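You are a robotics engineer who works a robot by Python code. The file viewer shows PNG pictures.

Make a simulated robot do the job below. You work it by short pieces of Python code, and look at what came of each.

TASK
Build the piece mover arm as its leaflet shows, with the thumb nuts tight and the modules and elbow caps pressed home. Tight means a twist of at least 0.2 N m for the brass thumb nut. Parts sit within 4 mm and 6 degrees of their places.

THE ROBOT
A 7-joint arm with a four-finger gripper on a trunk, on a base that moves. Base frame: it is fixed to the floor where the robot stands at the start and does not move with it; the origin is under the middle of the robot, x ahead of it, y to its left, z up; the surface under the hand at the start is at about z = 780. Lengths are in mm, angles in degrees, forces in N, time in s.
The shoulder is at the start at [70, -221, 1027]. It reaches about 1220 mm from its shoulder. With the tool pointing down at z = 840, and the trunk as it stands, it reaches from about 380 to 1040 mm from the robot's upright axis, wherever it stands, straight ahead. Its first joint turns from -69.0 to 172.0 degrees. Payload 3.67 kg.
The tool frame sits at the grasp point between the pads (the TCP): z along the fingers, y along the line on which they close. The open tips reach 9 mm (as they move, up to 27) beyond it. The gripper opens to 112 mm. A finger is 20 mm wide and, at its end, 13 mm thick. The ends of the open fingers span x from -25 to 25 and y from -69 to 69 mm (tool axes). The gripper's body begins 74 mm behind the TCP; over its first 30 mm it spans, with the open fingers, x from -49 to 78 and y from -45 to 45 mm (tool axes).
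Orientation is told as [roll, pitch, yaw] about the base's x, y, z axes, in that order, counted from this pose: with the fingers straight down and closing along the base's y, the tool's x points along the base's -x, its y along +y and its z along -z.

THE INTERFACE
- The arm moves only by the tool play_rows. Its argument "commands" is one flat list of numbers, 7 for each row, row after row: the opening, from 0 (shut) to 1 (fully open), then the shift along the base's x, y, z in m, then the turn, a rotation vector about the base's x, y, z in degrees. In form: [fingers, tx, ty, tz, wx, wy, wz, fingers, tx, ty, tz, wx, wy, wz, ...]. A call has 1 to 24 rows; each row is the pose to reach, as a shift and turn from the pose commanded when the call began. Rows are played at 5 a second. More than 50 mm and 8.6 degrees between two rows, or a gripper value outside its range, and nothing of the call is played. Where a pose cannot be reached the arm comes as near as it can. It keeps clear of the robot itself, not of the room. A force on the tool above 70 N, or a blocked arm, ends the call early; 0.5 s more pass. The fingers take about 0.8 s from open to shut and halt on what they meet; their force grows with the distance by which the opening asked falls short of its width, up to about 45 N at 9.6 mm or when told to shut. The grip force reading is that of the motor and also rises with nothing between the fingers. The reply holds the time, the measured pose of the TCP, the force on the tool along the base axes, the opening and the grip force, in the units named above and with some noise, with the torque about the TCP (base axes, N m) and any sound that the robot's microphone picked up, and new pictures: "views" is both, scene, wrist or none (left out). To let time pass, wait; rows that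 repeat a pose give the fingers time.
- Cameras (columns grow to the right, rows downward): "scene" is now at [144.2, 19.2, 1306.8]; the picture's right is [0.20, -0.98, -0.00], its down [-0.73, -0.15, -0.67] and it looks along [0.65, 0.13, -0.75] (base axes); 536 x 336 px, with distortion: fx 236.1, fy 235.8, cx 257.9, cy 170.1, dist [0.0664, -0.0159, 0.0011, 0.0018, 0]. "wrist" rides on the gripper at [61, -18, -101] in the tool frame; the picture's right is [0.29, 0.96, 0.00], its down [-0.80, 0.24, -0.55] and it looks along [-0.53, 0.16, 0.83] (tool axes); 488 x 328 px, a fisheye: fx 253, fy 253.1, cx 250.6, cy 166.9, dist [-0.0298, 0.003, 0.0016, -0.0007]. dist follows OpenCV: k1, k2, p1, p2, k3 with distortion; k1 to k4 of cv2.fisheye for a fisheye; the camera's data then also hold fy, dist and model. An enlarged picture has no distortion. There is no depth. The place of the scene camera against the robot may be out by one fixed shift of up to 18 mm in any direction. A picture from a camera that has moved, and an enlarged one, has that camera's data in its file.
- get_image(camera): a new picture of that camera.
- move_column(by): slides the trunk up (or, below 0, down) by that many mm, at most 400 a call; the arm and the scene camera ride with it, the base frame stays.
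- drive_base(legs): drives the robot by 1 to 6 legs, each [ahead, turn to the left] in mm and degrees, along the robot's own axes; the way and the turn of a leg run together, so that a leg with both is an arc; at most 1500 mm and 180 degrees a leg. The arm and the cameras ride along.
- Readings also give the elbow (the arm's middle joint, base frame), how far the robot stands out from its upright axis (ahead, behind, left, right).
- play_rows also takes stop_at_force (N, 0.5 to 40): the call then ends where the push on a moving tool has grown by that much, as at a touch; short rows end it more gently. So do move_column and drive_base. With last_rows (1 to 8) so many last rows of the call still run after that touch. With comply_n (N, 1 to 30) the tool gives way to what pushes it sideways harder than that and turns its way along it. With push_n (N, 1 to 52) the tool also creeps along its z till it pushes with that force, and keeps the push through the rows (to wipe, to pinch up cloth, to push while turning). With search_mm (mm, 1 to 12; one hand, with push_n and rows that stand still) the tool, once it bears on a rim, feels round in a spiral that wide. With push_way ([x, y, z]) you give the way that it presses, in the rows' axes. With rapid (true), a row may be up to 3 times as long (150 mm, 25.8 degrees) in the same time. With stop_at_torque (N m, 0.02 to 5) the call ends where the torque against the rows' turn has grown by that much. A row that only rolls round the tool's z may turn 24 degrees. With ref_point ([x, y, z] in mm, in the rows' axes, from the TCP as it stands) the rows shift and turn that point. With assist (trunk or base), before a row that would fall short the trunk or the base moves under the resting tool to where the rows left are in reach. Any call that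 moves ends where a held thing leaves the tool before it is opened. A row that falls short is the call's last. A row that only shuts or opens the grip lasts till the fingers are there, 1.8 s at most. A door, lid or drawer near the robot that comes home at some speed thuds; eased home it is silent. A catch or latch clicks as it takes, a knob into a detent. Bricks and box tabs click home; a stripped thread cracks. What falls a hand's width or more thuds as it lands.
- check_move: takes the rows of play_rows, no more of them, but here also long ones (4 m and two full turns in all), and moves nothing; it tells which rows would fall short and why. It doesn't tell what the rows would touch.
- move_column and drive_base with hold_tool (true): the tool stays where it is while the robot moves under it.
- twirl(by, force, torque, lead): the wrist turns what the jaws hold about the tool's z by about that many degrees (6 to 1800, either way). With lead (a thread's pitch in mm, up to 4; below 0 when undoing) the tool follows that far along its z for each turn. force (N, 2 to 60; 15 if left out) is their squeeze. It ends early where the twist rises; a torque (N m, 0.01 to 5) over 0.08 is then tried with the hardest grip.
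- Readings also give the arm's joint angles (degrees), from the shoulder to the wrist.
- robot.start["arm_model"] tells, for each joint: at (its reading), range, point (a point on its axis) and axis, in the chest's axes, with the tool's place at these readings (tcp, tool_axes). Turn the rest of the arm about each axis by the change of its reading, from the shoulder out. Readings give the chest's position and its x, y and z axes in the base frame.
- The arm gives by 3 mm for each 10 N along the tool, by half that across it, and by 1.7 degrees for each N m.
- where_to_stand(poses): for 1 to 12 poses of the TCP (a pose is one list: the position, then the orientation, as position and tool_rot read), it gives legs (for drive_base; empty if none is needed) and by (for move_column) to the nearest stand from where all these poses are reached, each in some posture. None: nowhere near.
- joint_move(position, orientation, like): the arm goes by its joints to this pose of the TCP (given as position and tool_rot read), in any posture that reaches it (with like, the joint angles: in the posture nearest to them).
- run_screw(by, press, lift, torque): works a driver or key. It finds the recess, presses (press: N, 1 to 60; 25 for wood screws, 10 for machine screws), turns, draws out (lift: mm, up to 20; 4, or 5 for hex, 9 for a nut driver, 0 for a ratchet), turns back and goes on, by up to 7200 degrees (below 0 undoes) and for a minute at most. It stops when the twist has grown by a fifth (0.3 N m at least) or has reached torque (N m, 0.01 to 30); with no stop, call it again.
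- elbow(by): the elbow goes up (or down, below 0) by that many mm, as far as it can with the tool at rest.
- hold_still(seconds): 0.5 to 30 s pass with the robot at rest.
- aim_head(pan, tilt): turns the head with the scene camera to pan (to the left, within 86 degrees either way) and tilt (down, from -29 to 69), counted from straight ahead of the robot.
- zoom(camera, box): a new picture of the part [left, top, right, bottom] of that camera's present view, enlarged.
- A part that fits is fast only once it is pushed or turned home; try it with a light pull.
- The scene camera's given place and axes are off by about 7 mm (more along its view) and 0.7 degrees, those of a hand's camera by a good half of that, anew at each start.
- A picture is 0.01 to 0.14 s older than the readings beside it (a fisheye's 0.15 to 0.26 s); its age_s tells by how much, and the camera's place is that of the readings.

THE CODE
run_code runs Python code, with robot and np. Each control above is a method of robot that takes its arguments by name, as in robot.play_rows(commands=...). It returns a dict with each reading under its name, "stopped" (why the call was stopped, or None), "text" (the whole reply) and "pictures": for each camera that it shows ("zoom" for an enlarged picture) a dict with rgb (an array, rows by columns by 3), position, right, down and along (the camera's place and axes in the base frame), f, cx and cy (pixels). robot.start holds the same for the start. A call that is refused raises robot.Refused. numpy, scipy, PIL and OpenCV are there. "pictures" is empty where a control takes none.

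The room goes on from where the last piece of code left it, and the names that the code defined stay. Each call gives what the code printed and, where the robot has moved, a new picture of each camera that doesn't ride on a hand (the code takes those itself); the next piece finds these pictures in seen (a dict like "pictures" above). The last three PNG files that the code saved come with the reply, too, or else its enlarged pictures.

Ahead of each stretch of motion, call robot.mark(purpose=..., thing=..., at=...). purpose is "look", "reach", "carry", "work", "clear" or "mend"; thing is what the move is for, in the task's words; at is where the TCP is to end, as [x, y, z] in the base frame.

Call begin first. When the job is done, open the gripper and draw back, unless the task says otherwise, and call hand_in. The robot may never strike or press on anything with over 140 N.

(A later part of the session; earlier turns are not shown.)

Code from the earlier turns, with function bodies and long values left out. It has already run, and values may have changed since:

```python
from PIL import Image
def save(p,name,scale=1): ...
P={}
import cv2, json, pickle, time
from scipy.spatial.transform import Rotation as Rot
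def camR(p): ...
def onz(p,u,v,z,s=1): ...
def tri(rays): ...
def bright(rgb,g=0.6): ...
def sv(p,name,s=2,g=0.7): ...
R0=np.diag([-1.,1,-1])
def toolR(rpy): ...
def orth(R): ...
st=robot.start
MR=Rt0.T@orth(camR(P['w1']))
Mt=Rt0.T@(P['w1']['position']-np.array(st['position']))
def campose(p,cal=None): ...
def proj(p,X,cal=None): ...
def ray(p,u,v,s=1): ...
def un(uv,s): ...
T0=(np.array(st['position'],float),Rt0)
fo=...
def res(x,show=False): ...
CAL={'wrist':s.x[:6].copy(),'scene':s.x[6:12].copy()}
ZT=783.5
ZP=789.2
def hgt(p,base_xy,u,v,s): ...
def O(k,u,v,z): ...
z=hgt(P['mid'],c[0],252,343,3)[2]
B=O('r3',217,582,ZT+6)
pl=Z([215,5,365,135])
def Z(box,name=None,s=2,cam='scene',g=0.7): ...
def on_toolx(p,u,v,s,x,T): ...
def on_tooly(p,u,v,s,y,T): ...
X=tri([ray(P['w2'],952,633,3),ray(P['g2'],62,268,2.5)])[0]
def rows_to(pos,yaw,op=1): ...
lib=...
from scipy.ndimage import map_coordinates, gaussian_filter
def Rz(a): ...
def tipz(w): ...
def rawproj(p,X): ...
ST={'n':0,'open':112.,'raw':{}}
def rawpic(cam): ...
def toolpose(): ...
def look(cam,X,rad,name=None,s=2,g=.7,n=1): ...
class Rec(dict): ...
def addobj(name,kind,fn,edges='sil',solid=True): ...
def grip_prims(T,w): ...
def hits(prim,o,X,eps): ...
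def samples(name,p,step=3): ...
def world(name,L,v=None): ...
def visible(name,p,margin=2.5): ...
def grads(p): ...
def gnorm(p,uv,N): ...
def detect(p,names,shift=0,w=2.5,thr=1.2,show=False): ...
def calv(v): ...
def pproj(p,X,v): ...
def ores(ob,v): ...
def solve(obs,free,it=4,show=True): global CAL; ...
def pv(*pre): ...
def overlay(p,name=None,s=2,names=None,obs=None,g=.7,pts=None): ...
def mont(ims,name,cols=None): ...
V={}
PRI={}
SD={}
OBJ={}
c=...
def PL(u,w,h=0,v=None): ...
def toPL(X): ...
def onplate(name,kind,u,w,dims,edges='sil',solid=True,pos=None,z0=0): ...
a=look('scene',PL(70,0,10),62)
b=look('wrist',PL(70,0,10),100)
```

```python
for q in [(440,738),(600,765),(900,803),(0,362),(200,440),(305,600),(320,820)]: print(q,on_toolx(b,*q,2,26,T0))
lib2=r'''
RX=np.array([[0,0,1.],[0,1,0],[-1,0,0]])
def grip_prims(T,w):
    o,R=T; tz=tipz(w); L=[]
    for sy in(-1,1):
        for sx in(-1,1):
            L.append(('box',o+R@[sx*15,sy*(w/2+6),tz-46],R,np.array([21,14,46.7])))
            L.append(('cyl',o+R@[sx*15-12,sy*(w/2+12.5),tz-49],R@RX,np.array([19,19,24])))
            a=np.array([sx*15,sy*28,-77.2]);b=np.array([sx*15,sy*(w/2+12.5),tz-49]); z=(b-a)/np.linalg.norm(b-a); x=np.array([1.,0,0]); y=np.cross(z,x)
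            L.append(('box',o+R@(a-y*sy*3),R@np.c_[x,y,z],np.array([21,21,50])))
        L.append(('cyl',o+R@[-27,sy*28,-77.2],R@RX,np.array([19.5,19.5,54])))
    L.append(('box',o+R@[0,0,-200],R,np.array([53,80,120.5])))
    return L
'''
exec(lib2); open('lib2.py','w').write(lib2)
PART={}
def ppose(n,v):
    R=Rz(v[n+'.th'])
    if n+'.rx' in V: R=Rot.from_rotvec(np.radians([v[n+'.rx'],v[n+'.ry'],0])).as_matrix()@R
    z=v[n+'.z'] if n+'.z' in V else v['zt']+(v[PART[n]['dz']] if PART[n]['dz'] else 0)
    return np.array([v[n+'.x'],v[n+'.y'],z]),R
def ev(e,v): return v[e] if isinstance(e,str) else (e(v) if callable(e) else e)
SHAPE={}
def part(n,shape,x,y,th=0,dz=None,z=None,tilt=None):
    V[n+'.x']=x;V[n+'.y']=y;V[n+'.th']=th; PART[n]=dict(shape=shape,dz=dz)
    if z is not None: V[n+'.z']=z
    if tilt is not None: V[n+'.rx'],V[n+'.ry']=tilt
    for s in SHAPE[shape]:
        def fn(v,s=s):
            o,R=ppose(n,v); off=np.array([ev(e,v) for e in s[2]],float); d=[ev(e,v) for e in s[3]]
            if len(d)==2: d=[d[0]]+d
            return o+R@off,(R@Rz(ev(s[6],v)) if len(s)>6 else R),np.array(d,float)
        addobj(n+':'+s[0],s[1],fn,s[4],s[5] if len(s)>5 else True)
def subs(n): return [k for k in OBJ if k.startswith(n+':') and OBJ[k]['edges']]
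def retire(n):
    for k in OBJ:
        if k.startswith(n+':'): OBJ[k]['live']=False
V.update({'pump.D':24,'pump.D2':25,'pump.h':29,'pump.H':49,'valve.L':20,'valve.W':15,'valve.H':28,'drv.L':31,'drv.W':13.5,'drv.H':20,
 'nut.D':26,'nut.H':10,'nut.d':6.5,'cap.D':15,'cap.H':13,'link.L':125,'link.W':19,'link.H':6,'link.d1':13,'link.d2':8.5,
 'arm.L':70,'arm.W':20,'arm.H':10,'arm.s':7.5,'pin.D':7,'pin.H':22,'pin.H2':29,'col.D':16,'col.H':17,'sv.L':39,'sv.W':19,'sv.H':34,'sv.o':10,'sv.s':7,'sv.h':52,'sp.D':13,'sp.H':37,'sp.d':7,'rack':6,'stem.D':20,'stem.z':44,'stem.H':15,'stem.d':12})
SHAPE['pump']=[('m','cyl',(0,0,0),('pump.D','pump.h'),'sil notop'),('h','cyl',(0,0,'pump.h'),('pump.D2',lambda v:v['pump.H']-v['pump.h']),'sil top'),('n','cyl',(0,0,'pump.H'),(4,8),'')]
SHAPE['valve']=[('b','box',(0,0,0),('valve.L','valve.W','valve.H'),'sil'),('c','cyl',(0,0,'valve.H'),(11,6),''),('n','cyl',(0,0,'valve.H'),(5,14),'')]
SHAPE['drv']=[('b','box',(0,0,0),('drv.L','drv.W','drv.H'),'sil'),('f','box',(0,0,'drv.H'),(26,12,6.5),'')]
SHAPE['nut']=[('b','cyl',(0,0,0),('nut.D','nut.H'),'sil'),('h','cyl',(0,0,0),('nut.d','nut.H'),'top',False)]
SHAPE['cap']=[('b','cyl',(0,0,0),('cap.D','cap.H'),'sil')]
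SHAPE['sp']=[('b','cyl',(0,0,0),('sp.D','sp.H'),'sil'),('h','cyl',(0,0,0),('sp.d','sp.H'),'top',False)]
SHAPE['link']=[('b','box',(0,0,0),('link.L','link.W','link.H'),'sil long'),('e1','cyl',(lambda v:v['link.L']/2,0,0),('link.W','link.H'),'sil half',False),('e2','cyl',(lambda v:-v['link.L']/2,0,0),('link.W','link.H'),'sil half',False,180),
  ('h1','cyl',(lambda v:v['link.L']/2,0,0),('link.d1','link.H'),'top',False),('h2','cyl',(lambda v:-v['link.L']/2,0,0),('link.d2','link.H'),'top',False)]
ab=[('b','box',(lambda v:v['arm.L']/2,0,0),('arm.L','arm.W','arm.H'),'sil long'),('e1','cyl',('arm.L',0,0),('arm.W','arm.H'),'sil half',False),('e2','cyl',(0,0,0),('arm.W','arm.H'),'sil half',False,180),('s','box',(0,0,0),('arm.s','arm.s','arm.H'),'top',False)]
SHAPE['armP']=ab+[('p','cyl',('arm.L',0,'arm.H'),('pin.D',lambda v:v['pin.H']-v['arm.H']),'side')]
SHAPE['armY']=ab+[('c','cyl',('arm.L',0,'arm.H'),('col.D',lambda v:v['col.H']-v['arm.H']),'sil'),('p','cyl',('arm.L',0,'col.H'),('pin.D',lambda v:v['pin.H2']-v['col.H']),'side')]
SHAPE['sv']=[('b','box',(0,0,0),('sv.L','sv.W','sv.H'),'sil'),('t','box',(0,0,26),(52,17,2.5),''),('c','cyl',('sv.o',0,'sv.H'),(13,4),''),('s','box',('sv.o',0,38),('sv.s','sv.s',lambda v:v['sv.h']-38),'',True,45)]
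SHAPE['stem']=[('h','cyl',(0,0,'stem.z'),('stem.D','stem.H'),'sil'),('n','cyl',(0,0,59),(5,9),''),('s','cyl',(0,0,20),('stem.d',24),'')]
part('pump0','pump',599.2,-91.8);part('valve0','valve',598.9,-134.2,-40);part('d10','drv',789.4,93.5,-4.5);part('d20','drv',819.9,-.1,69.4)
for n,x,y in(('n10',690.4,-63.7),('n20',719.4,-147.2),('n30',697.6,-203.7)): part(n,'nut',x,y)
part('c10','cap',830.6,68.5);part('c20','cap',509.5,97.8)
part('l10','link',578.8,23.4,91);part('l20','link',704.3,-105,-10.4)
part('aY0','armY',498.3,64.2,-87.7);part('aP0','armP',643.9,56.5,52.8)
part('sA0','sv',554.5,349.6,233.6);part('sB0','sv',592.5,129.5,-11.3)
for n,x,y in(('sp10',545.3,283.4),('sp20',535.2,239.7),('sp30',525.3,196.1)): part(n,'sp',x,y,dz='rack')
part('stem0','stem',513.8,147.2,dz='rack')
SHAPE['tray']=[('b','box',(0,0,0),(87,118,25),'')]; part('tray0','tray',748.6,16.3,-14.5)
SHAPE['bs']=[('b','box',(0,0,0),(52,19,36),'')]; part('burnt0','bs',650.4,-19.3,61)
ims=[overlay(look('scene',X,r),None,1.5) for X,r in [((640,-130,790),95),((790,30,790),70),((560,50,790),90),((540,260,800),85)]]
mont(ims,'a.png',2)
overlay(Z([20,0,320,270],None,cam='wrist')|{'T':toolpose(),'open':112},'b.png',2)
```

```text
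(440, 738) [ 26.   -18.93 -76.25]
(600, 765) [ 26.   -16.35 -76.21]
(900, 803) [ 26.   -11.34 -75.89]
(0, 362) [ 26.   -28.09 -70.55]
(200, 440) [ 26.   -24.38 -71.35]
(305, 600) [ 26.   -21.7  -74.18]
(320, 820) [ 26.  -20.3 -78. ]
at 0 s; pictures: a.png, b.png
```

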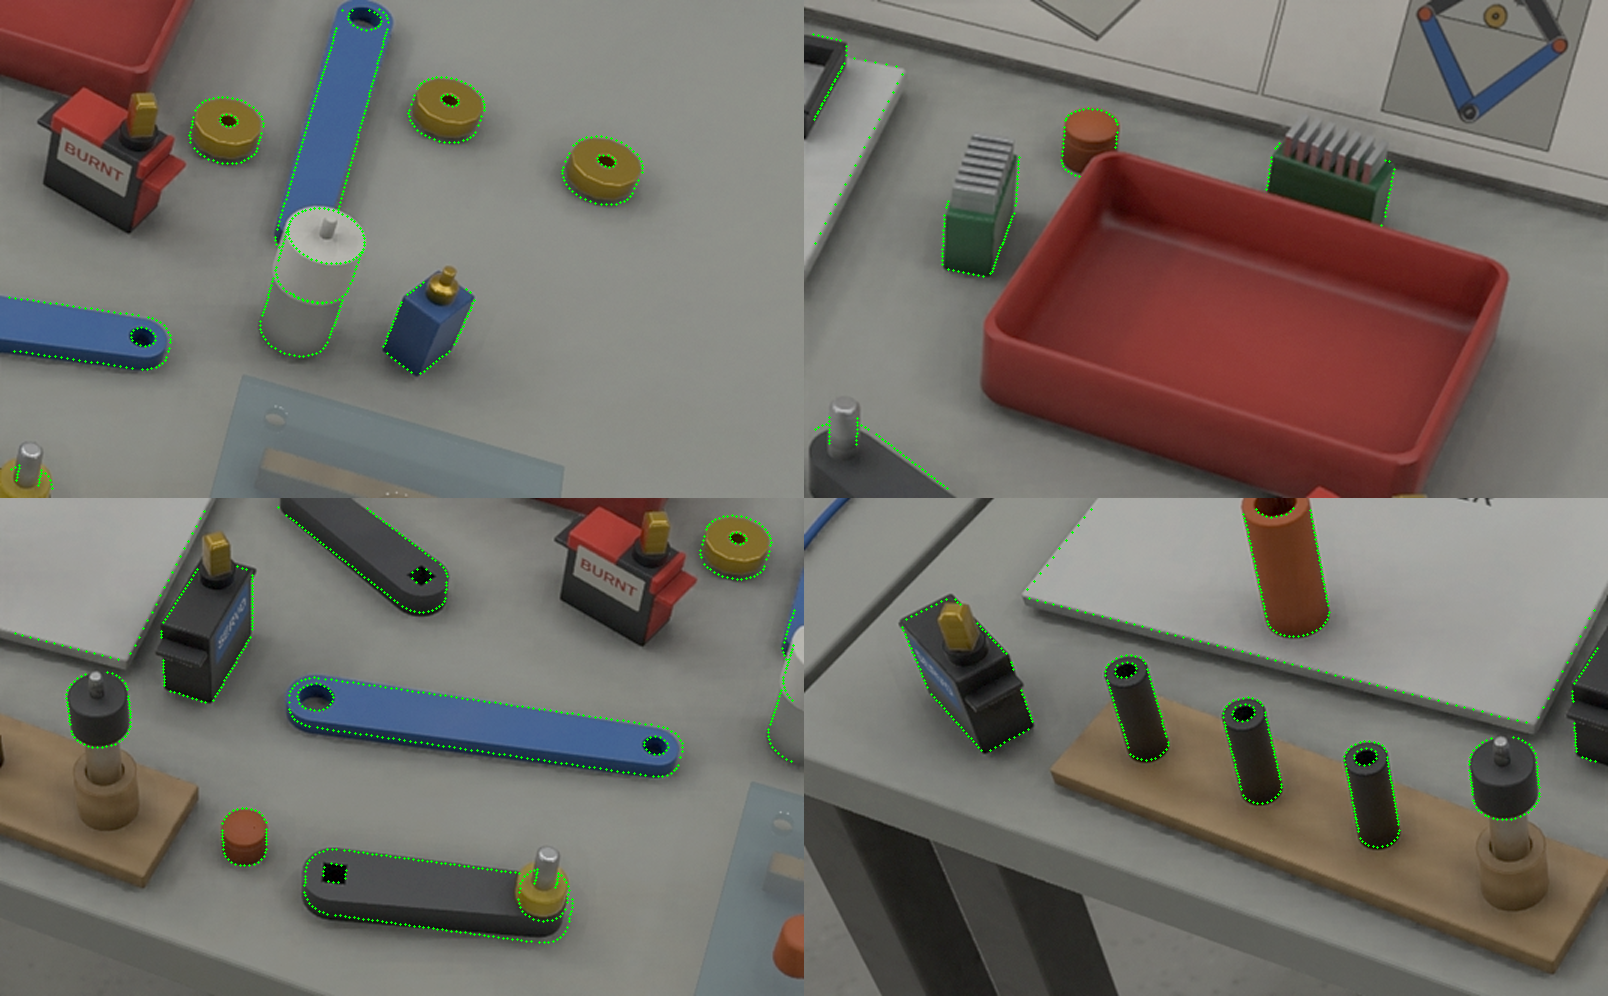

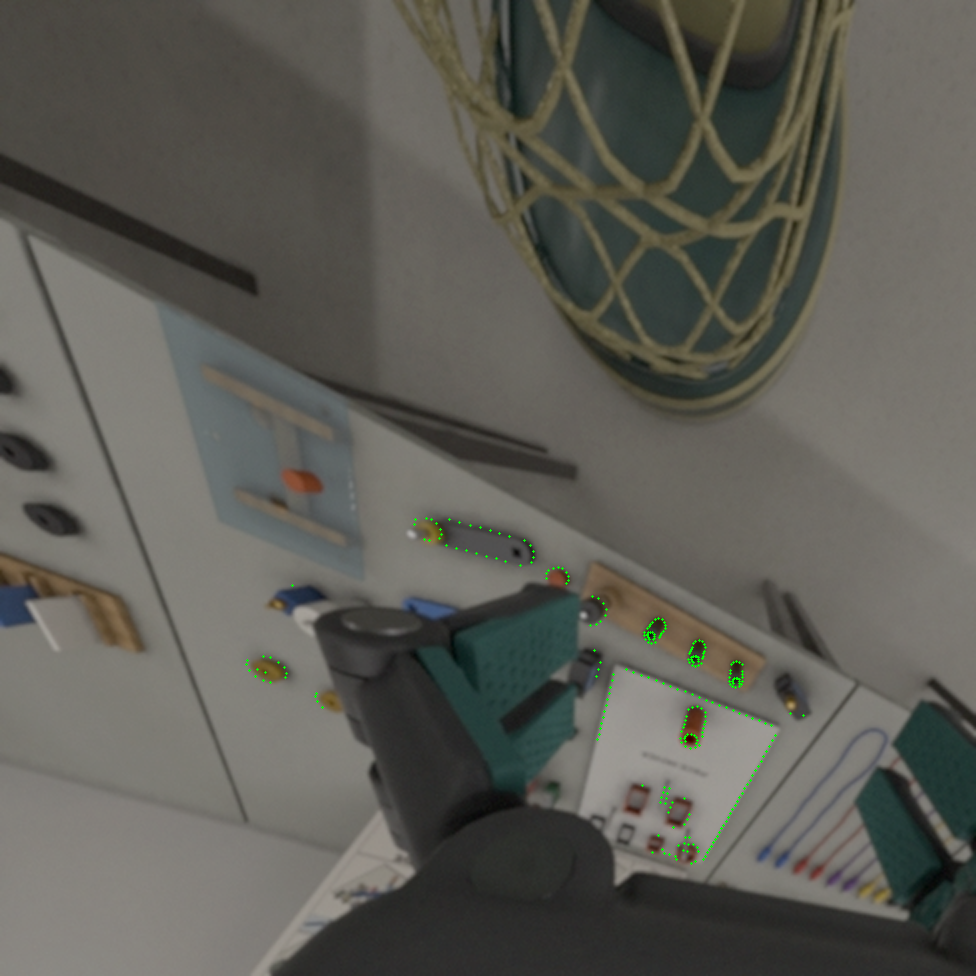

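```python
lib2=lib2.replace("o+R@[-27,sy*28,-77.2],R@RX,np.array([19.5,19.5,54])","o+R@[-26,sy*28.3,-78.2],R@RX,np.array([17,17,52])").replace("np.array([53,80,120.5])","np.array([52,80,124.5])")
exec(lib2)
V.update({'f.a':25.1,'f.b':4.8,'f.hy':56.3,'f.tz':9.}); PRI.update({'f.a':(25,.5),'f.b':(5,.7),'f.hy':(56,.5),'f.tz':(9,.4),'zt':(780,4)})
def fingobs(k,s,i,sg,uv):
    def fn(v):
        X=T0[0]+T0[1]@np.array([[v['f.a'],v['f.b'],-v['f.b'],-v['f.a']][i],sg*v['f.hy'],v['f.tz']])
        return (pproj(P[k],X,v)-un(uv,s))/1.5
    return dict(fn=fn)
OBS=[fingobs(*f) for f in fo]
def symm(v): return np.array([v['ssL.u']-v['ssR.u'],v['ssL.v']+v['ssR.v'],v['stL.u']-v['stR.u'],v['stL.v']+v['stR.v'],v['stF.v'],v['post.v'],v['ds1.u']-v['ds2.u'],v['ds1.u']-v['vs.u'],v['ps.u']-v['vs.u']])/.1
OBS.append(dict(fn=symm))
def center(n):
    ks=subs(n) if n in PART else [n]; c,R,S=OBJ[ks[0]]['fn'](V); return c+R@[0,0,S[2]/2],np.linalg.norm(S)/2
def shoot(cams=('scene','wrist'),names=None,fmax=None):
    out=[]
    names=names or [n for n in PART if subs(n) and OBJ[subs(n)[0]]['live']]+[k for k in OBJ if ':' not in k and OBJ[k]['live'] and k not in('posth','plate')]+['plate']
    for cam in cams:
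        rp=rawpic(cam)
        for n in names:
            if n=='plate': tg=[(PL(u,w),75) for u in(-95,95) for w in(-55,55)]
            else:
                c,r=center(n); tg=[(c,r+12)]
            for c,r in tg:
                D=np.linalg.norm(c-rp['position']); r=max(r,D*(.11 if cam=='scene' else .2))
                q=look(cam,c,r)
                if q is None: continue
                ks=subs(n) if n in PART else ([n,'posth'] if n=='post' else [n])
                if sum(len(visible(k,q)[0]) for k in ks)>=10: out.append((q,ks))
    return out
def detall(SH,shift=0,w=2.5,show=False): return sum([detect(q,ks,shift,w,show=show) for q,ks in SH],[])
t=time.time(); SH0=shoot(); print(len(SH0),time.time()-t)
t=time.time(); ob=detall(SH0,6,3.5,True); print(len(ob),time.time()-t)
NOTH=lambda k: not(k.endswith('.th') and PART.get(k[:-3],{}).get('shape') in('pump','nut','cap','sp','stem'))
solve(OBS+ob,NOTH,5); print(time.time()-t)
ob=detall(SH0,0,2.5); solve(OBS+ob,NOTH,5); pv('')
```

```text
53 47.35949730873108
pump0:m shift [-2.  0.]
valve0:b shift [0. 0.]
d10:b shift [0. 0.]
d20:b shift [0. 1.]
n10:b shift [-1.  1.]
n20:b shift [0. 1.]
n30:b shift [-1.  1.]
c10:b shift [ 0. -1.]
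c20:b shift [0. 0.]
l10:b shift [-1.  0.]
l20:b shift [-1. -3.]
aY0:b shift [-2. -2.]
aP0:b shift [2. 3.]
sA0:b shift [-1. -2.]
sB0:b shift [-1.  0.]
sp10:b shift [0. 1.]
sp20:b shift [0. 1.]
sp30:b shift [0. 1.]
stem0:h shift [ 0. -1.]
ssL shift [-1.  0.]
ssR shift [0. 0.]
vs shift [-1.  1.]
ds1 shift [-1.  1.]
ds2 shift [0. 1.]
ps shift [0. 0.]
post shift [0. 0.]
stF shift [-1. -3.]
stL shift [1. 3.]
stR shift [ 0. -1.]
plate shift [0. 0.]
plate shift [-1.  0.]
plate shift [0. 0.]
plate shift [0. 0.]
n30:b shift [6. 2.]
c20:b shift [4. 4.]
l10:b shift [3. 6.]
aY0:b shift [3. 3.]
sA0:b shift [0. 2.]
sB0:b shift [4. 3.]
sp10:b shift [ 0. -2.]
sp20:b shift [ 0. -1.]
sp30:b shift [-1. -1.]
stem0:h shift [-1.  0.]
ssL shift [0. 0.]
ssR shift [ 1. -1.]
vs shift [0. 0.]
ps shift [0. 0.]
post shift [-1. -1.]
stF shift [-1.  1.]
stL shift [-1.  3.]
plate shift [0. 0.]
plate shift [2. 1.]
plate shift [1. 1.]
86 5.3285813331604
fit: mean |e| 1.11 px over 4503
5.502957820892334
fit: mean |e| 0.88 px over 4359
wc0=0.86(0.08)  wc1=1.41(0.11)  wc2=5.07(0.08)  wc3=0.08(0.01)  wc4=-0.07(0.01)  wc5=-0.31(0.01)  sc0=5.34(0.12)  sc1=7.47(0.13)  sc2=-1.63(0.07)  sc3=0.09(0.01)  sc4=0.82(0.01)  sc5=-0.11(0.01)  zt=783.50(0.00)  zp=789.20(0.00)  px=730.10(0.00)  py=240.90(0.00)  pth=-6.60(0.00)  pL=277.00(0.00)  pW=198.00(0.00)  ss.L=46.40(0.00)  ss.W=26.40(0.00)  ss.H=13.00(0.00)  vs.L=28.00(0.00)  vs.W=22.40(0.00)  vs.H=10.50(0.00)  ds.L=39.00(0.00)  ds.W=20.00(0.00)  ds.H=6.60(0.00)  ps.D=34.00(0.00)  ps.H=13.00(0.00)  post.D=22.00(0.00)  post.H=53.00(0.00)  post.d=13.50(0.00)  stud.D=6.00(0.00)  stud.H=52.00(0.00)  ssL.u=39.20(7.07)  ssL.v=29.85(7.07)  ssR.u=39.20(7.07)  ssR.v=-29.85(7.07)  vs.u=117.20(5.00)  vs.v=18.20(0.00)  ds1.u=117.20(5.00)  ds1.v=-27.60(0.00)  ds2.u=117.20(5.00)  ds2.v=-71.20(0.00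)  ps.u=117.20(5.00)  ps.v=68.00(0.00)  post.u=-115.50(0.00)  post.v=0.00(0.10)  stF.u=-4.00(0.00)  stF.v=0.00(0.10)  stL.u=72.85(7.07)  stL.v=55.10(7.07)  stR.u=72.85(7.07)  stR.v=-55.10(7.07)  pump.D=24.00(0.00)  pump.D2=25.00(0.00)  pump.h=29.00(0.00)  pump.H=49.00(0.00)  valve.L=20.00(0.00)  valve.W=15.00(0.00)  valve.H=28.00(0.00)  drv.L=31.00(0.00)  drv.W=13.50(0.00)  drv.H=20.00(0.00)  nut.D=26.00(0.00)  nut.H=10.00(0.00)  nut.d=6.50(0.00)  cap.D=15.00(0.00)  cap.H=13.00(0.00)  link.L=125.00(0.00)  link.W=19.00(0.00)  link.H=6.00(0.00)  link.d1=13.00(0.00)  link.d2=8.50(0.00)  arm.L=70.00(0.00)  arm.W=20.00(0.00)  arm.H=10.00(0.00)  arm.s=7.50(0.00)  pin.D=7.00(0.00)  pin.H=22.00(0.00)  pin.H2=29.00(0.00)  col.D=16.00(0.00)  col.H=17.00(0.00)  sv.L=39.00(0.00)  sv.W=19.00(0.00)  sv.H=34.00(0.00)  sv.o=10.00(0.00)  sv.s=7.00(0.00)  sv.h=52.00(0.00)  sp.D=13.00(0.00)  sp.H=37.00(0.00)  sp.d=7.00(0.00)  rack=6.00(0.00)  stem.D=20.00(0.00)  stem.z=44.00(0.00)  stem.H=15.00(0.00)  stem.d=12.00(0.00)  pump0.x=599.20(0.00)  pump0.y=-91.80(0.00)  pump0.th=0.00(0.00)  valve0.x=598.90(0.00)  valve0.y=-134.20(0.00)  valve0.th=-40.00(0.00)  d10.x=789.40(0.00)  d10.y=93.50(0.00)  d10.th=-4.50(0.00)  d20.x=819.90(0.00)  d20.y=-0.10(0.00)  d20.th=69.40(0.00)  n10.x=690.40(0.00)  n10.y=-63.70(0.00)  n10.th=0.00(0.00)  n20.x=719.40(0.00)  n20.y=-147.20(0.00)  n20.th=0.00(0.00)  n30.x=697.60(0.00)  n30.y=-203.70(0.00)  n30.th=0.00(0.00)  c10.x=830.60(0.00)  c10.y=68.50(0.00)  c10.th=0.00(0.00)  c20.x=509.50(0.00)  c20.y=97.80(0.00)  c20.th=0.00(0.00)  l10.x=578.80(0.00)  l10.y=23.40(0.00)  l10.th=91.00(0.00)  l20.x=704.30(0.00)  l20.y=-105.00(0.00)  l20.th=-10.40(0.00)  aY0.x=498.30(0.00)  aY0.y=64.20(0.00)  aY0.th=-87.70(0.00)  aP0.x=643.90(0.00)  aP0.y=56.50(0.00)  aP0.th=52.80(0.00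)  sA0.x=554.50(0.00)  sA0.y=349.60(0.00)  sA0.th=233.60(0.00)  sB0.x=592.50(0.00)  sB0.y=129.50(0.00)  sB0.th=-11.30(0.00)  sp10.x=545.30(0.00)  sp10.y=283.40(0.00)  sp10.th=0.00(0.00)  sp20.x=535.20(0.00)  sp20.y=239.70(0.00)  sp20.th=0.00(0.00)  sp30.x=525.30(0.00)  sp30.y=196.10(0.00)  sp30.th=0.00(0.00)  stem0.x=513.80(0.00)  stem0.y=147.20(0.00)  stem0.th=0.00(0.00)  tray0.x=748.60(0.00)  tray0.y=16.30(0.00)  tray0.th=-14.50(0.00)  burnt0.x=650.40(0.00)  burnt0.y=-19.30(0.00)  burnt0.th=61.00(0.00)  f.a=24.91(0.13)  f.b=4.68(0.14)  f.hy=55.93(0.12)  f.tz=8.65(0.18)
at 0 s; pictures: 114_zoom.png, 115_zoom.png, 116_zoom.png
```

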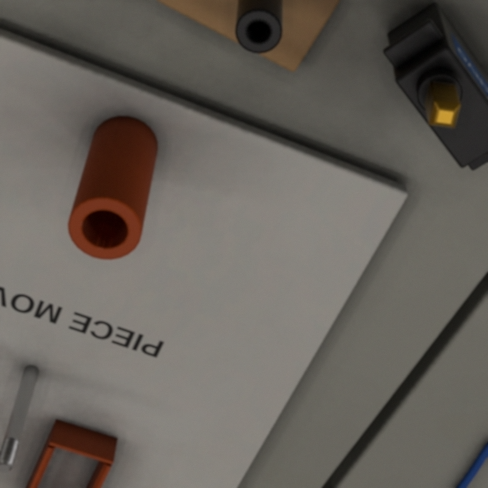

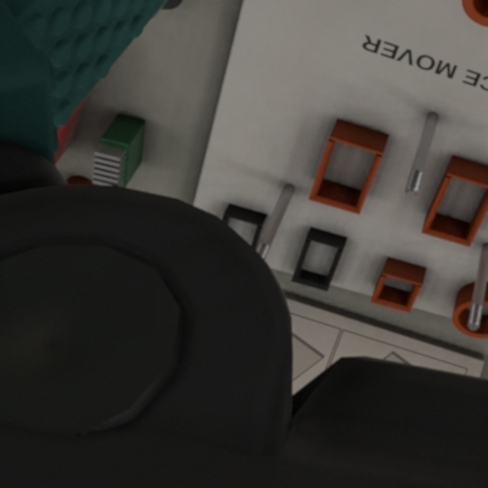

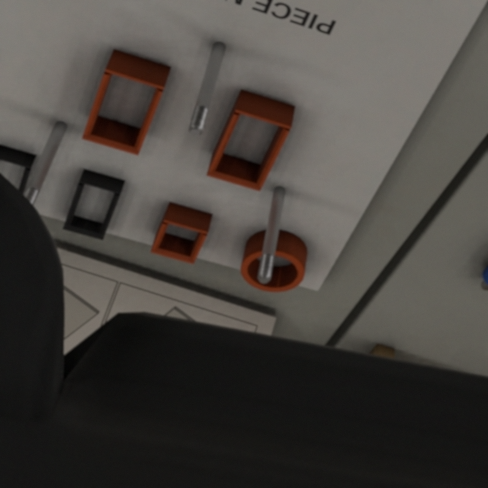

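```python
Rec.__bool__=lambda s:True
def dummy(): Image.fromarray(np.zeros((8,8,3),np.uint8)).save('z.png')
for i in range(3):
    ob=detall(SH0,3 if i==0 else 0,[3.5,2.5,2][i]); solve(OBS+ob,NOTH,5)
def pv(*pre,sd=True): print('  '.join(('%s=%.2f(%.2f)'%(k,V[k],SD.get(k,0)) if sd else '%s=%.1f'%(k,V[k])) for k in V if any(k.startswith(a) for a in pre) and SD.get(k,0)>0))
pv('wc','sc','z','p'); pv('',sd=False)
def worst(ob,n=12):
    L=sorted([(np.abs(ores(o,V)*o['sig']).mean(),o['name'],o['p']['cam'],o['p'].get('pose'),len(o['q'])) for o in ob if 'fn' not in o],reverse=True)
    print([('%.2f'%a[0],)+a[1:] for a in L[:n]])
worst(ob); dummy()
```

```text
fit: mean |e| 0.38 px over 4564
fit: mean |e| 0.32 px over 4559
fit: mean |e| 0.28 px over 4503
wc0=0.26(0.15)  wc1=0.80(0.26)  wc2=4.87(0.74)  wc3=-0.07(0.04)  wc4=-0.13(0.05)  wc5=-0.30(0.07)  sc0=4.20(1.07)  sc1=8.43(0.68)  sc2=-1.43(2.11)  sc3=0.23(0.04)  sc4=0.97(0.07)  sc5=-0.17(0.07)  zt=781.87(1.41)  zp=790.65(1.37)  px=730.41(1.36)  py=239.80(0.43)  pth=-6.68(0.09)  pL=277.59(1.34)  pW=197.99(0.94)  ps.D=32.29(0.20)  ps.H=13.82(0.18)  post.D=22.48(0.12)  post.H=53.86(0.29)  post.d=13.95(0.09)  ps.u=115.68(0.57)  ps.v=67.61(0.33)  post.u=-116.80(0.58)  post.v=0.13(0.05)  pump.D=24.53(0.19)  pump.D2=26.46(0.17)  pump.h=29.84(0.36)  pump.H=50.57(0.37)  pin.D=7.80(0.09)  pin.H=3.00(9.91)  pin.H2=43.44(10.00)  pump0.x=601.18(0.95)  pump0.y=-92.41(1.72)
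wc0=0.3  wc1=0.8  wc2=4.9  wc3=-0.1  wc4=-0.1  wc5=-0.3  sc0=4.2  sc1=8.4  sc2=-1.4  sc3=0.2  sc4=1.0  sc5=-0.2  zt=781.9  zp=790.6  px=730.4  py=239.8  pth=-6.7  pL=277.6  pW=198.0  ss.L=46.1  ss.W=26.4  ss.H=14.0  vs.L=26.0  vs.W=22.2  vs.H=12.0  ds.L=38.1  ds.W=20.4  ds.H=7.9  ps.D=32.3  ps.H=13.8  post.D=22.5  post.H=53.9  post.d=13.9  stud.D=5.9  stud.H=45.5  ssL.u=38.0  ssL.v=29.8  ssR.u=38.0  ssR.v=-29.7  vs.u=115.7  vs.v=17.9  ds1.u=115.7  ds1.v=-27.8  ds2.u=115.7  ds2.v=-71.4  ps.u=115.7  ps.v=67.6  post.u=-116.8  post.v=0.1  stF.u=-6.0  stF.v=0.0  stL.u=71.7  stL.v=54.6  stR.u=71.7  stR.v=-54.6  pump.D=24.5  pump.D2=26.5  pump.h=29.8  pump.H=50.6  valve.L=19.0  valve.W=15.3  valve.H=29.4  drv.L=31.2  drv.W=12.4  drv.H=20.7  nut.D=24.8  nut.H=11.1  nut.d=5.8  cap.D=15.6  cap.H=11.9  link.L=122.4  link.W=22.1  link.H=5.6  link.d1=12.9  link.d2=9.4  arm.L=70.9  arm.W=18.7  arm.H=12.1  arm.s=8.0  pin.D=7.8  pin.H=3.0  pin.H2=43.4  col.D=16.6  col.H=20.2  sv.L=38.5  sv.W=19.2  sv.H=36.6  sp.D=13.5  sp.H=37.2  sp.d=7.1  rack=8.0  stem.D=19.4  stem.z=44.7  stem.H=14.3  pump0.x=601.2  pump0.y=-92.4  valve0.x=601.2  valve0.y=-135.4  valve0.th=-40.0  d10.x=794.0  d10.y=93.2  d10.th=-5.1  d20.x=822.7  d20.y=-1.1  d20.th=70.1  n10.x=692.8  n10.y=-64.6  n20.x=722.5  n20.y=-148.7  n30.x=700.4  n30.y=-205.3  c10.x=837.4  c10.y=67.9  c20.x=512.0  c20.y=97.6  l10.x=581.3  l10.y=24.0  l10.th=90.5  l20.x=712.1  l20.y=-107.4  l20.th=-10.2  aY0.x=499.3  aY0.y=65.3  aY0.th=-86.1  aP0.x=644.0  aP0.y=54.4  aP0.th=52.7  sA0.x=555.8  sA0.y=349.4  sA0.th=233.7  sB0.x=594.7  sB0.y=129.5  sB0.th=-10.9  sp10.x=545.1  sp10.y=282.3  sp20.x=535.2  sp20.y=238.8  sp30.x=525.2  sp30.y=195.2  stem0.x=514.1  stem0.y=146.7  f.a=25.1  f.b=4.8  f.hy=56.1  f.tz=9.0
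[('1.37', 'aY0:s', 'wrist', 0, 3), ('1.10', 'l20:e2', 'scene', 0, 4), ('1.07', 'aY0:e1', 'scene', 0, 21), ('1.01', 'aP0:b', 'scene', 0, 92), ('0.92', 'aY0:b', 'scene', 0, 98), ('0.87', 'l10:b', 'scene', 0, 114), ('0.84', 'aY0:s', 'scene', 0, 8), ('0.82', 'aY0:b', 'wrist', 0, 42), ('0.80', 'l10:e2', 'wrist', 0, 3), ('0.80', 'l10:h2', 'scene', 0, 6), ('0.78', 'aY0:e2', 'wrist', 0, 14), ('0.63', 'l10:e2', 'scene', 0, 26)]
at 0 s; pictures: z.png
```

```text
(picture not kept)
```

```python
V.update({'pin.H':24,'pin.H2':31,'stud.H':53})
FIX={'pin.H','pin.H2','stud.H','sv.o','sv.s','sv.h','stem.d'}
FREE=lambda k: NOTH(k) and k not in FIX
lib3=r'''
def yawR(yaw): return Rz(yaw)@R0
def yawof(R): return np.degrees(np.arctan2(-R[0,1],R[1,1]))
def after(r,show=True):
    ST['n']+=1; ST['raw']={}; ST['open']=float(r['opening']); ST['r']=r; LOG.append({k:v for k,v in r.items() if k!='pictures'})
    if show:
        extra=[l for l in r['text'].split('\n') if l.split(':')[0] not in ('t','position','tool_rot','contact_force','wrist_torque','opening','gripper_force','joint angles','elbow','trunk travel left (down, up)','robot x, y, heading','stands out','chest position','chest axes','head pan, tilt')]
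        print('t',r['t'],'pos',r['position'],'rot',r['tool_rot'],'F',r['contact_force'],'Tq',r['wrist_torque'],'open',r['opening'],'gf',r['gripper_force'],'j7',r['joint angles'][6],'chestz',r['chest position'][2],'|',r['stopped'],extra)
    return r
def mkrows(poses):
    rows=[]
    for p,R,w in poses: rows+=[float(np.clip(w/112,0,1)),*((np.array(p)-CMD['p'])/1000),*Rot.from_matrix(R@CMD['R'].T).as_rotvec(degrees=True)]
    return [float(c) for c in rows]
def play(poses,show=True,**kw):
    r=robot.play_rows(commands=mkrows(poses),**kw); p,R,w=poses[-1]; CMD.update(p=np.array(p,float),R=R,w=w); after(r,show)
    if r['stopped'] or 'push_n' in kw or 'comply_n' in kw: resync()
    return r
def resync():
    o,R=toolpose(); CMD.update(p=o-CMD['ep'],R=CMD['eR'].T@R)
def path(wps,vmax=42,acc=13,blend=35,vend=None,wmax=8.2):
    # wps: (pos, yaw or None, opening or None); the tilt correction of CMD is kept
    y0=yawof(CMD['R']); y0+=360*round((CMD['yaw']-y0)/360); tilt=CMD['R']@yawR(y0).T; K=[np.r_[CMD['p'],y0,CMD['w']]]
    for p,y,w in wps: K.append(np.r_[p,K[-1][3] if y is None else y,K[-1][4] if w is None else w])
    K=np.array(K); sc=np.array([1,1,1,vmax/wmax,0]); ln=lambda d:np.maximum(np.linalg.norm(d[...,:3],axis=-1),abs(d[...,3])*sc[3]); pts=[K[0]]
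    for i in range(1,len(K)-1):
        la,lb=np.linalg.norm((K[i]-K[i-1])[:3]),np.linalg.norm((K[i+1]-K[i])[:3]); bl=blend[i-1] if np.ndim(blend) else blend
        a=K[i]+(K[i-1]-K[i])*min(.5,bl/max(la,1e-6)); b=K[i]+(K[i+1]-K[i])*min(.5,bl/max(lb,1e-6))
        pts+=list(np.linspace(pts[-1],a,60)[1:])+[(1-t)**2*a+2*t*(1-t)*K[i]+t*t*b for t in np.linspace(0,1,40)[1:]]
    pts+=list(np.linspace(pts[-1],K[-1],60)[1:]); pts=np.array(pts); ds=ln(np.diff(pts,axis=0)); keep=np.r_[True,ds>1e-7]; pts=pts[keep]; ds=ds[ds>1e-7]; s=np.r_[0,np.cumsum(ds)]
    d=np.diff(pts[:,:3],axis=0)/ds[:,None]; kap=np.r_[0,np.linalg.norm(np.diff(d,axis=0),axis=1)/(.5*(ds[1:]+ds[:-1])),0]
    v=np.minimum(vmax,np.sqrt(1.3*acc/np.maximum(kap,1e-6))); v=np.maximum(v,6); v[0]=acc*.3; v[-1]=acc*.15
    for i in range(len(ds)): v[i+1]=min(v[i+1],np.sqrt(v[i]**2+2*acc*ds[i]))
    for i in range(len(ds)-1,-1,-1): v[i]=min(v[i],np.sqrt(v[i+1]**2+2*acc*.7*ds[i]))
    t=np.r_[0,np.cumsum(2*ds/(v[1:]+v[:-1]))]; n=int(np.ceil(t[-1])); Q=np.array([np.interp(np.arange(1,n+1)/n*t[-1],t,pts[:,j]) for j in range(5)]).T
    return [(q[:3],tilt@yawR(q[3]),q[4]) for q in Q],Q[-1,3]
def go(wps,extra=(),show=True,pk={},**kw):
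    poses,y=path(wps,**pk); poses+=[(poses[-1][0],poses[-1][1],w) for w in extra]
    if len(poses)>24:
        poses,y=path(wps,**{**pk,'vmax':48,'acc':19,'wmax':8.5}); poses+=[(poses[-1][0],poses[-1][1],w) for w in extra]
    while poses:
        k=len(poses) if len(poses)<=24 else (len(poses)+1)//2
        r=play(poses[:k],show,**kw); poses=poses[k:]
        if r['stopped']: break
    CMD['yaw']=y
    if not r['stopped'] and not kw:
        o,R=toolpose()
        if show: print('   rows',k,'err',o-CMD['p'],Rot.from_matrix(R@CMD['R'].T).as_rotvec(degrees=True))
    return r
def mark(purpose,thing,at): robot.mark(purpose=purpose,thing=thing,at=[float(c) for c in at])
'''
exec(lib3); open('lib3.py','w').write(lib3)
LOG=[]; CMD=dict(p=np.array(st['position'],float),R=yawR(0),w=112.,yaw=0.,ep=np.zeros(3),eR=np.eye(3))
OB0=ob
tgt=np.array([V['pump0.x'],V['pump0.y'],892.])
ps,_=path([(tgt+[-8,20,45],-88,42),(tgt,-90,42)]); print(len(ps)); print(np.array([np.r_[p,yawof(R),w] for p,R,w in ps]))
mark('reach','pump module',tgt)
r=go([(tgt+[-8,20,45],-88,42),(tgt,-90,42)])
print(r['text'])
q=Z([100,0,400,300],None,cam='wrist')|{'T':toolpose(),'open':ST['open']}; overlay(q,'a.png',2)
print(rawpic('scene')['position'],rawpic('scene')['along'])
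```

```text
16
[[ 470.54  259.29 1045.48   -1.92  110.47]
 [ 476.42  243.39 1040.28   -6.05  107.19]
 [ 485.59  218.58 1032.16  -12.49  102.07]
 [ 496.67  188.63 1022.37  -20.26   95.88]
 [ 507.77  158.6  1012.55  -28.05   89.69]
 [ 518.87  128.58 1002.73  -35.84   83.49]
 [ 529.97   98.55  992.91  -43.64   77.29]
 [ 541.08   68.52  983.09  -51.43   71.09]
 [ 552.18   38.5   973.27  -59.22   64.89]
 [ 563.28    8.47  963.45  -67.01   58.7 ]
 [ 574.38  -21.55  953.63  -74.8    52.5 ]
 [ 584.78  -49.67  944.03  -82.07   46.74]
 [ 593.48  -72.85  928.68  -87.44   42.79]
 [ 597.96  -84.33  910.17  -89.19   42.  ]
 [ 600.23  -90.02  897.38  -89.76   42.  ]
 [ 601.18  -92.41  892.    -90.     42.  ]]
t 3.9 pos [600.5, -93.5, 891.8] rot [0.0, 0.1, -90.1] F [0.3, 0.0, 0.1] Tq [0.01, 0.04, -0.01] open 41.7 gf 0.0 j7 -16.7 chestz 1025.8 | None ["joints allow a turn about the tool's z of: [230.0, -160.0]"]
   rows 16 err [-0.37 -0.37 -2.02] [ 0.07  0.02 -0.28]
t: 3.9
position: [600.5, -93.5, 891.8]
tool_rot: [0.0, 0.1, -90.1]
contact_force: [0.3, 0.0, 0.1]
wrist_torque: [0.01, 0.04, -0.01]
opening: 41.7
gripper_force: 0.0
joint angles: [123.4, 39.2, 61.7, 121.7, 109.3, 72.4, -16.7]
elbow: [432.1, -524.3, 1243.9]
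joints allow a turn about the tool's z of: [230.0, -160.0]
trunk travel left (down, up): [-475.0, 365.0]
robot x, y, heading: [-3.2, 1.4, -0.0]
stands out: [656.0, 280.0, 300.0, 617.0]
chest position: [-0.0, -0.6, 1025.8]
chest axes: [[1.0, -0.0001, -0.0003], [0.0001, 1.0, 0.0004], [0.0003, -0.0004, 1.0]]
head pan, tilt: [11.6, 48.3]
[ 144.4   18.8 1306.8] [ 0.65  0.13 -0.75]
at 4 s; pictures: scene, a.png
```

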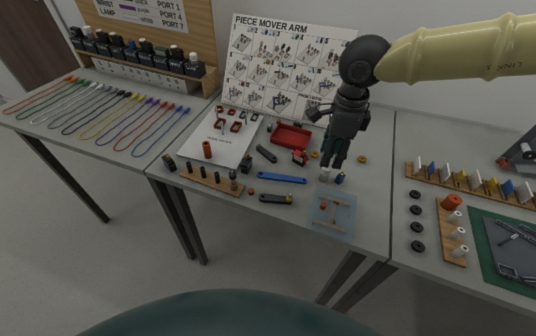

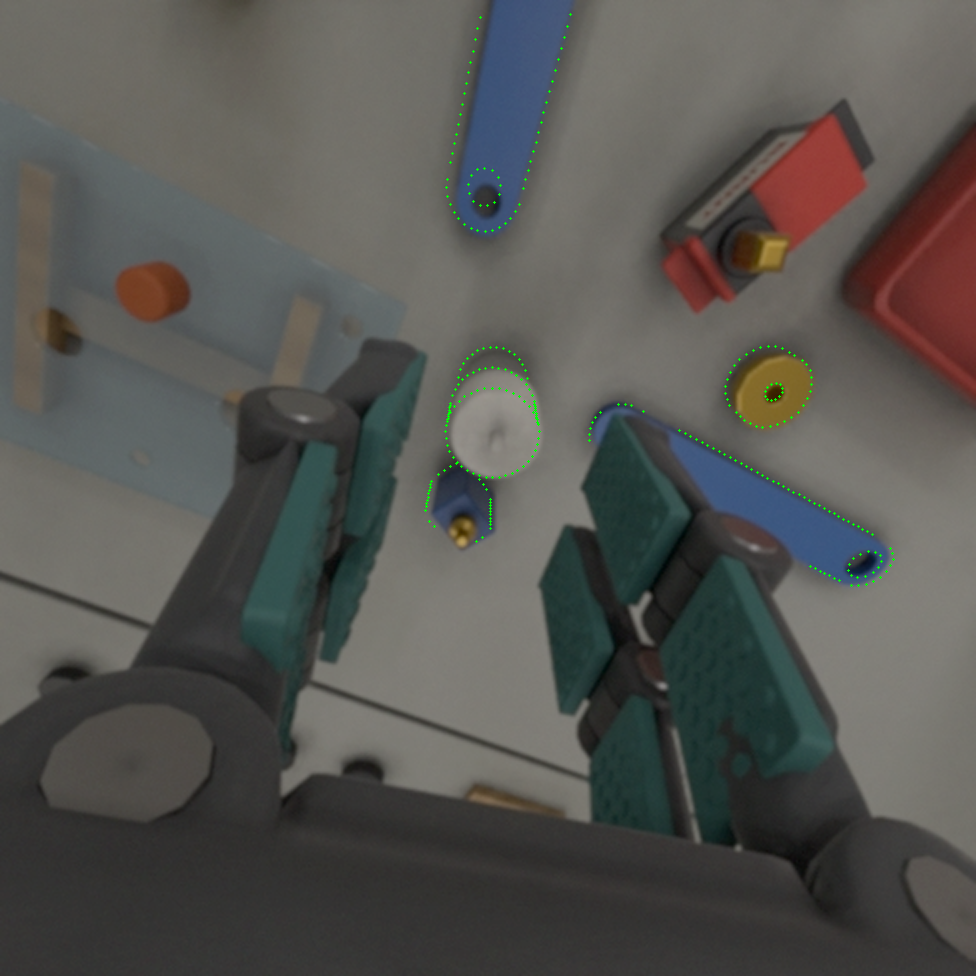

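```python
for i in range(3):
    ST['raw']={}; print(toolpose()[0],rawpic('wrist')['position'],rawpic('wrist')['along'].tolist(),rawpic('scene')['position'])
print(Mt)
# separate sizes for the two links and the two arms
def linkshape(k):
    return [('b','box',(0,0,0),(k+'.L','link.W','link.H'),'sil long'),('e1','cyl',(lambda v:v[k+'.L']/2,0,0),('link.W','link.H'),'sil half',False),('e2','cyl',(lambda v:-v[k+'.L']/2,0,0),('link.W','link.H'),'sil half',False,180),
  ('h1','cyl',(lambda v:v[k+'.L']/2,0,0),('link.d1','link.H'),'top',False),('h2','cyl',(lambda v:-v[k+'.L']/2,0,0),('link.d2','link.H'),'top',False)]
V.update({'k1.L':125,'k2.L':126,'link.W':18.5,'link.H':7.5,'link.d2':8.5,'aY.L':69,'aP.L':70,'arm.W':19.5,'arm.H':10})
SHAPE['k1']=linkshape('k1');SHAPE['k2']=linkshape('k2')
def armshape(k): return [('b','box',(lambda v:v[k+'.L']/2,0,0),(k+'.L','arm.W','arm.H'),'sil long'),('e1','cyl',(k+'.L',0,0),('arm.W','arm.H'),'sil half',False),('e2','cyl',(0,0,0),('arm.W','arm.H'),'sil half',False,180),('s','box',(0,0,0),('arm.s','arm.s','arm.H'),'top',False)]
SHAPE['armP']=armshape('aP')+[('p','cyl',('aP.L',0,'arm.H'),('pin.D',lambda v:v['pin.H']-v['arm.H']),'side')]
SHAPE['armY']=armshape('aY')+[('c','cyl',('aY.L',0,'arm.H'),('col.D',lambda v:v['col.H']-v['arm.H']),'sil'),('p','cyl',('aY.L',0,'col.H'),('pin.D',lambda v:v['pin.H2']-v['col.H']),'side')]
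part('l10','k1',579.3,22.7,90.9);part('l20','k2',706.5,-106.2,-10.4);part('aY0','armY',499.3,64,-87.7);part('aP0','armP',645.5,55.5,52.8)
ims=[]
for n in('l10','l20','aY0','aP0'):
    q=[q for q,ks in SH0 if ks[0].startswith(n) and q['cam']=='scene'][0]; ims.append(overlay(q,None,1.5,subs(n)))
mont(ims,'a.png',2)
q=look('scene',toolpose()[0]+[0,0,-10],60,'b.png',2,.55)
```

```text
[600.82 -92.78 889.98] [583.2 -31.9 991. ] [0.1577, -0.53, -0.8332] [ 144.4   18.8 1306.8]
[600.82 -92.78 889.98] [583.2 -31.9 991. ] [0.1577, -0.53, -0.8332] [ 144.4   18.8 1306.8]
[600.82 -92.78 889.98] [583.2 -31.9 991. ] [0.1577, -0.53, -0.8332] [ 144.4   18.8 1306.8]
[  60.92  -17.95 -100.94]
at 4 s; pictures: a.png, b.png
```

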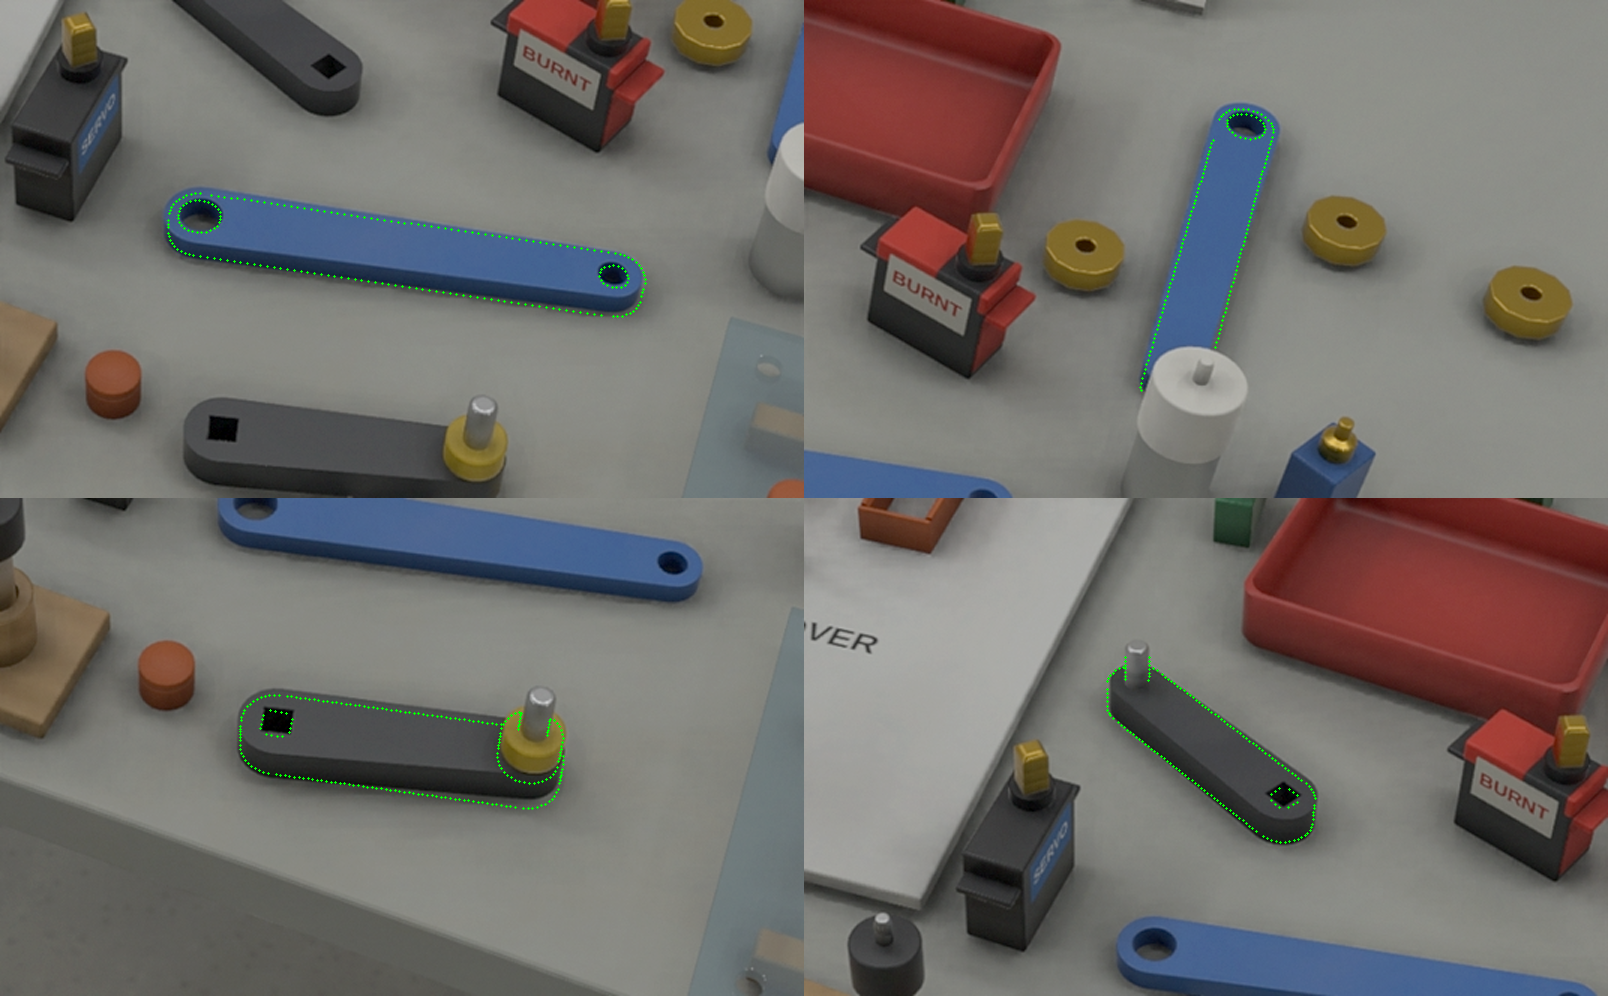

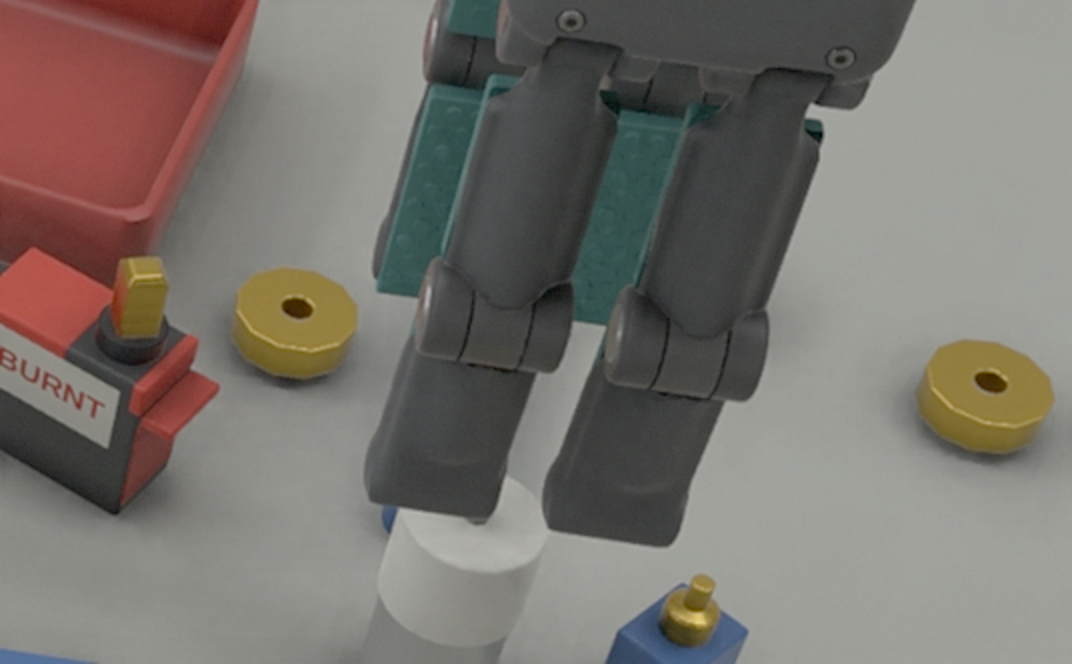

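```python
zt=V['zt']
a,b=O('r3',693,335,zt+7.5),O('r3',1464,445,zt+7.5); print(a,b,np.linalg.norm(a-b)); V['k1.L']=np.linalg.norm(a-b); part('l10','k1',*((a+b)/2)[:2],np.degrees(np.arctan2(*(a-b)[1::-1])))
a=O('r1',754,114,zt+7.5); print(a); V['k2.L']=V['k1.L']; part('l20','k2',*(a-Rz(-10.3)@[V['k1.L']/2,0,0])[:2],-10.3)
V['arm.H']=12; V['col.H']=20; V['arm.W']=18.5
a,b=O('r3',734,737,zt+12),O('r3',1208,766,zt+20); print(a,b,np.linalg.norm((a-b)[:2])); V['aY.L']=np.linalg.norm((a-b)[:2]); part('aY0','armY',*a[:2],np.degrees(np.arctan2(*(b-a)[1::-1]))); print(hgt(P['r3'],b,1222,692,3)-zt)
a,b=O('mid',394,960,zt+12),O('mid',88,722,zt+12); print(a,b,np.linalg.norm((a-b)[:2])); V['aP.L']=np.linalg.norm((a-b)[:2]); part('aP0','armP',*a[:2],np.degrees(np.arctan2(*(b-a)[1::-1]))); print(hgt(P['mid'],b,90,655,3)-zt)
def posevars(n,cam='w',st=.4,sr=.04):
    for i in range(6): k='%sp%d_%d'%(cam,n,i); V.setdefault(k,0.); PRI[k]=(0,st if i<3 else sr)
SH1=shoot(('wrist',)); print([ks[0] for q,ks in SH1])
posevars(0);posevars(1)
SH=SH0+SH1
for i in range(3):
    ob=detall(SH0,3 if i==0 else 0,[3.5,2.5,2][i])+detall(SH1,[10,3,0][i],[3.5,2.5,2][i],i==0); solve(OBS+ob,FREE,5)
pv('wc','sc','z','wp','px','py','pth','pL','pW'); pv('pump','valve','k','link','a','nut',sd=False); worst(ob)
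mont([overlay(q,None,1,ks,ob) for q,ks in SH1[:6]],'a.png',3)
```

```text
[579.22  84.7  789.37] [581.56 -39.38 789.37] 124.10602078277738
[ 769.93 -117.91  789.37]
[499.13  63.56 793.87] [502.33  -5.5  801.87] 69.13093272276292
[-279.53 -787.29   38.06]
[645.24  55.77 793.87] [688.13 111.56 793.87] 70.36989048362034
[ -93.72 -670.38   26.19]
['pump0:m', 'valve0:b', 'd10:b', 'd20:b', 'n10:b', 'l20:b']
pump0:m shift [9. 3.]
valve0:b shift [10.  0.]
d10:b shift [-10.  10.]
d20:b shift [2. 8.]
n10:b shift [2. 4.]
l20:b shift [1. 0.]
fit: mean |e| 0.44 px over 5250
fit: mean |e| 0.38 px over 5201
fit: mean |e| 0.34 px over 4964
wc0=-0.49(0.34)  wc1=1.58(0.41)  wc2=3.96(0.60)  wc3=0.03(0.05)  wc4=0.05(0.05)  wc5=-0.44(0.06)  sc0=7.27(0.59)  sc1=8.22(0.48)  sc2=-3.84(0.72)  sc3=0.14(0.03)  sc4=0.78(0.06)  sc5=-0.28(0.05)  zt=779.45(0.74)  zp=788.27(0.73)  px=731.86(0.60)  py=240.65(0.31)  pth=-6.53(0.07)  pL=278.98(0.49)  pW=199.42(0.31)  wp0_0=0.39(0.36)  wp0_1=-0.40(0.33)  wp0_2=0.37(0.37)  wp0_3=0.00(0.03)  wp0_4=-0.03(0.03)  wp0_5=0.00(0.03)  wp1_0=-0.40(0.36)  wp1_1=0.45(0.34)  wp1_2=-0.33(0.37)  wp1_3=-0.00(0.04)  wp1_4=0.03(0.03)  wp1_5=-0.01(0.03)
pump.D=24.5  pump.D2=26.7  pump.h=30.6  pump.H=51.5  valve.L=19.4  valve.W=15.3  valve.H=29.3  nut.D=25.0  nut.H=10.9  nut.d=6.3  link.L=122.4  link.W=21.8  link.H=6.9  link.d1=12.9  link.d2=8.5  arm.L=70.9  arm.W=18.7  arm.H=12.2  arm.s=8.2  pump0.x=602.4  pump0.y=-94.2  valve0.x=603.4  valve0.y=-137.6  valve0.th=-40.1  aY0.x=501.1  aY0.y=62.8  aY0.th=-86.8  aP0.x=645.7  aP0.y=53.7  aP0.th=53.2  k1.L=123.2  k2.L=124.4  aY.L=70.1  aP.L=71.1
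[('1.38', 'l20:b', 'wrist', 1, 61), ('1.36', 'aY0:s', 'wrist', 0, 4), ('1.34', 'aY0:e2', 'wrist', 0, 13), ('1.15', 'aY0:e1', 'scene', 0, 19), ('1.03', 'l10:b', 'scene', 0, 110), ('1.01', 'l10:h2', 'scene', 0, 8), ('0.95', 'aP0:b', 'scene', 0, 90), ('0.87', 'pump0:m', 'wrist', 1, 63), ('0.86', 'aP0:p', 'scene', 0, 11), ('0.81', 'aY0:e2', 'scene', 0, 18), ('0.80', 'aY0:s', 'scene', 0, 10), ('0.75', 'pump0:h', 'wrist', 1, 79)]
at 4 s; pictures: a.png
```

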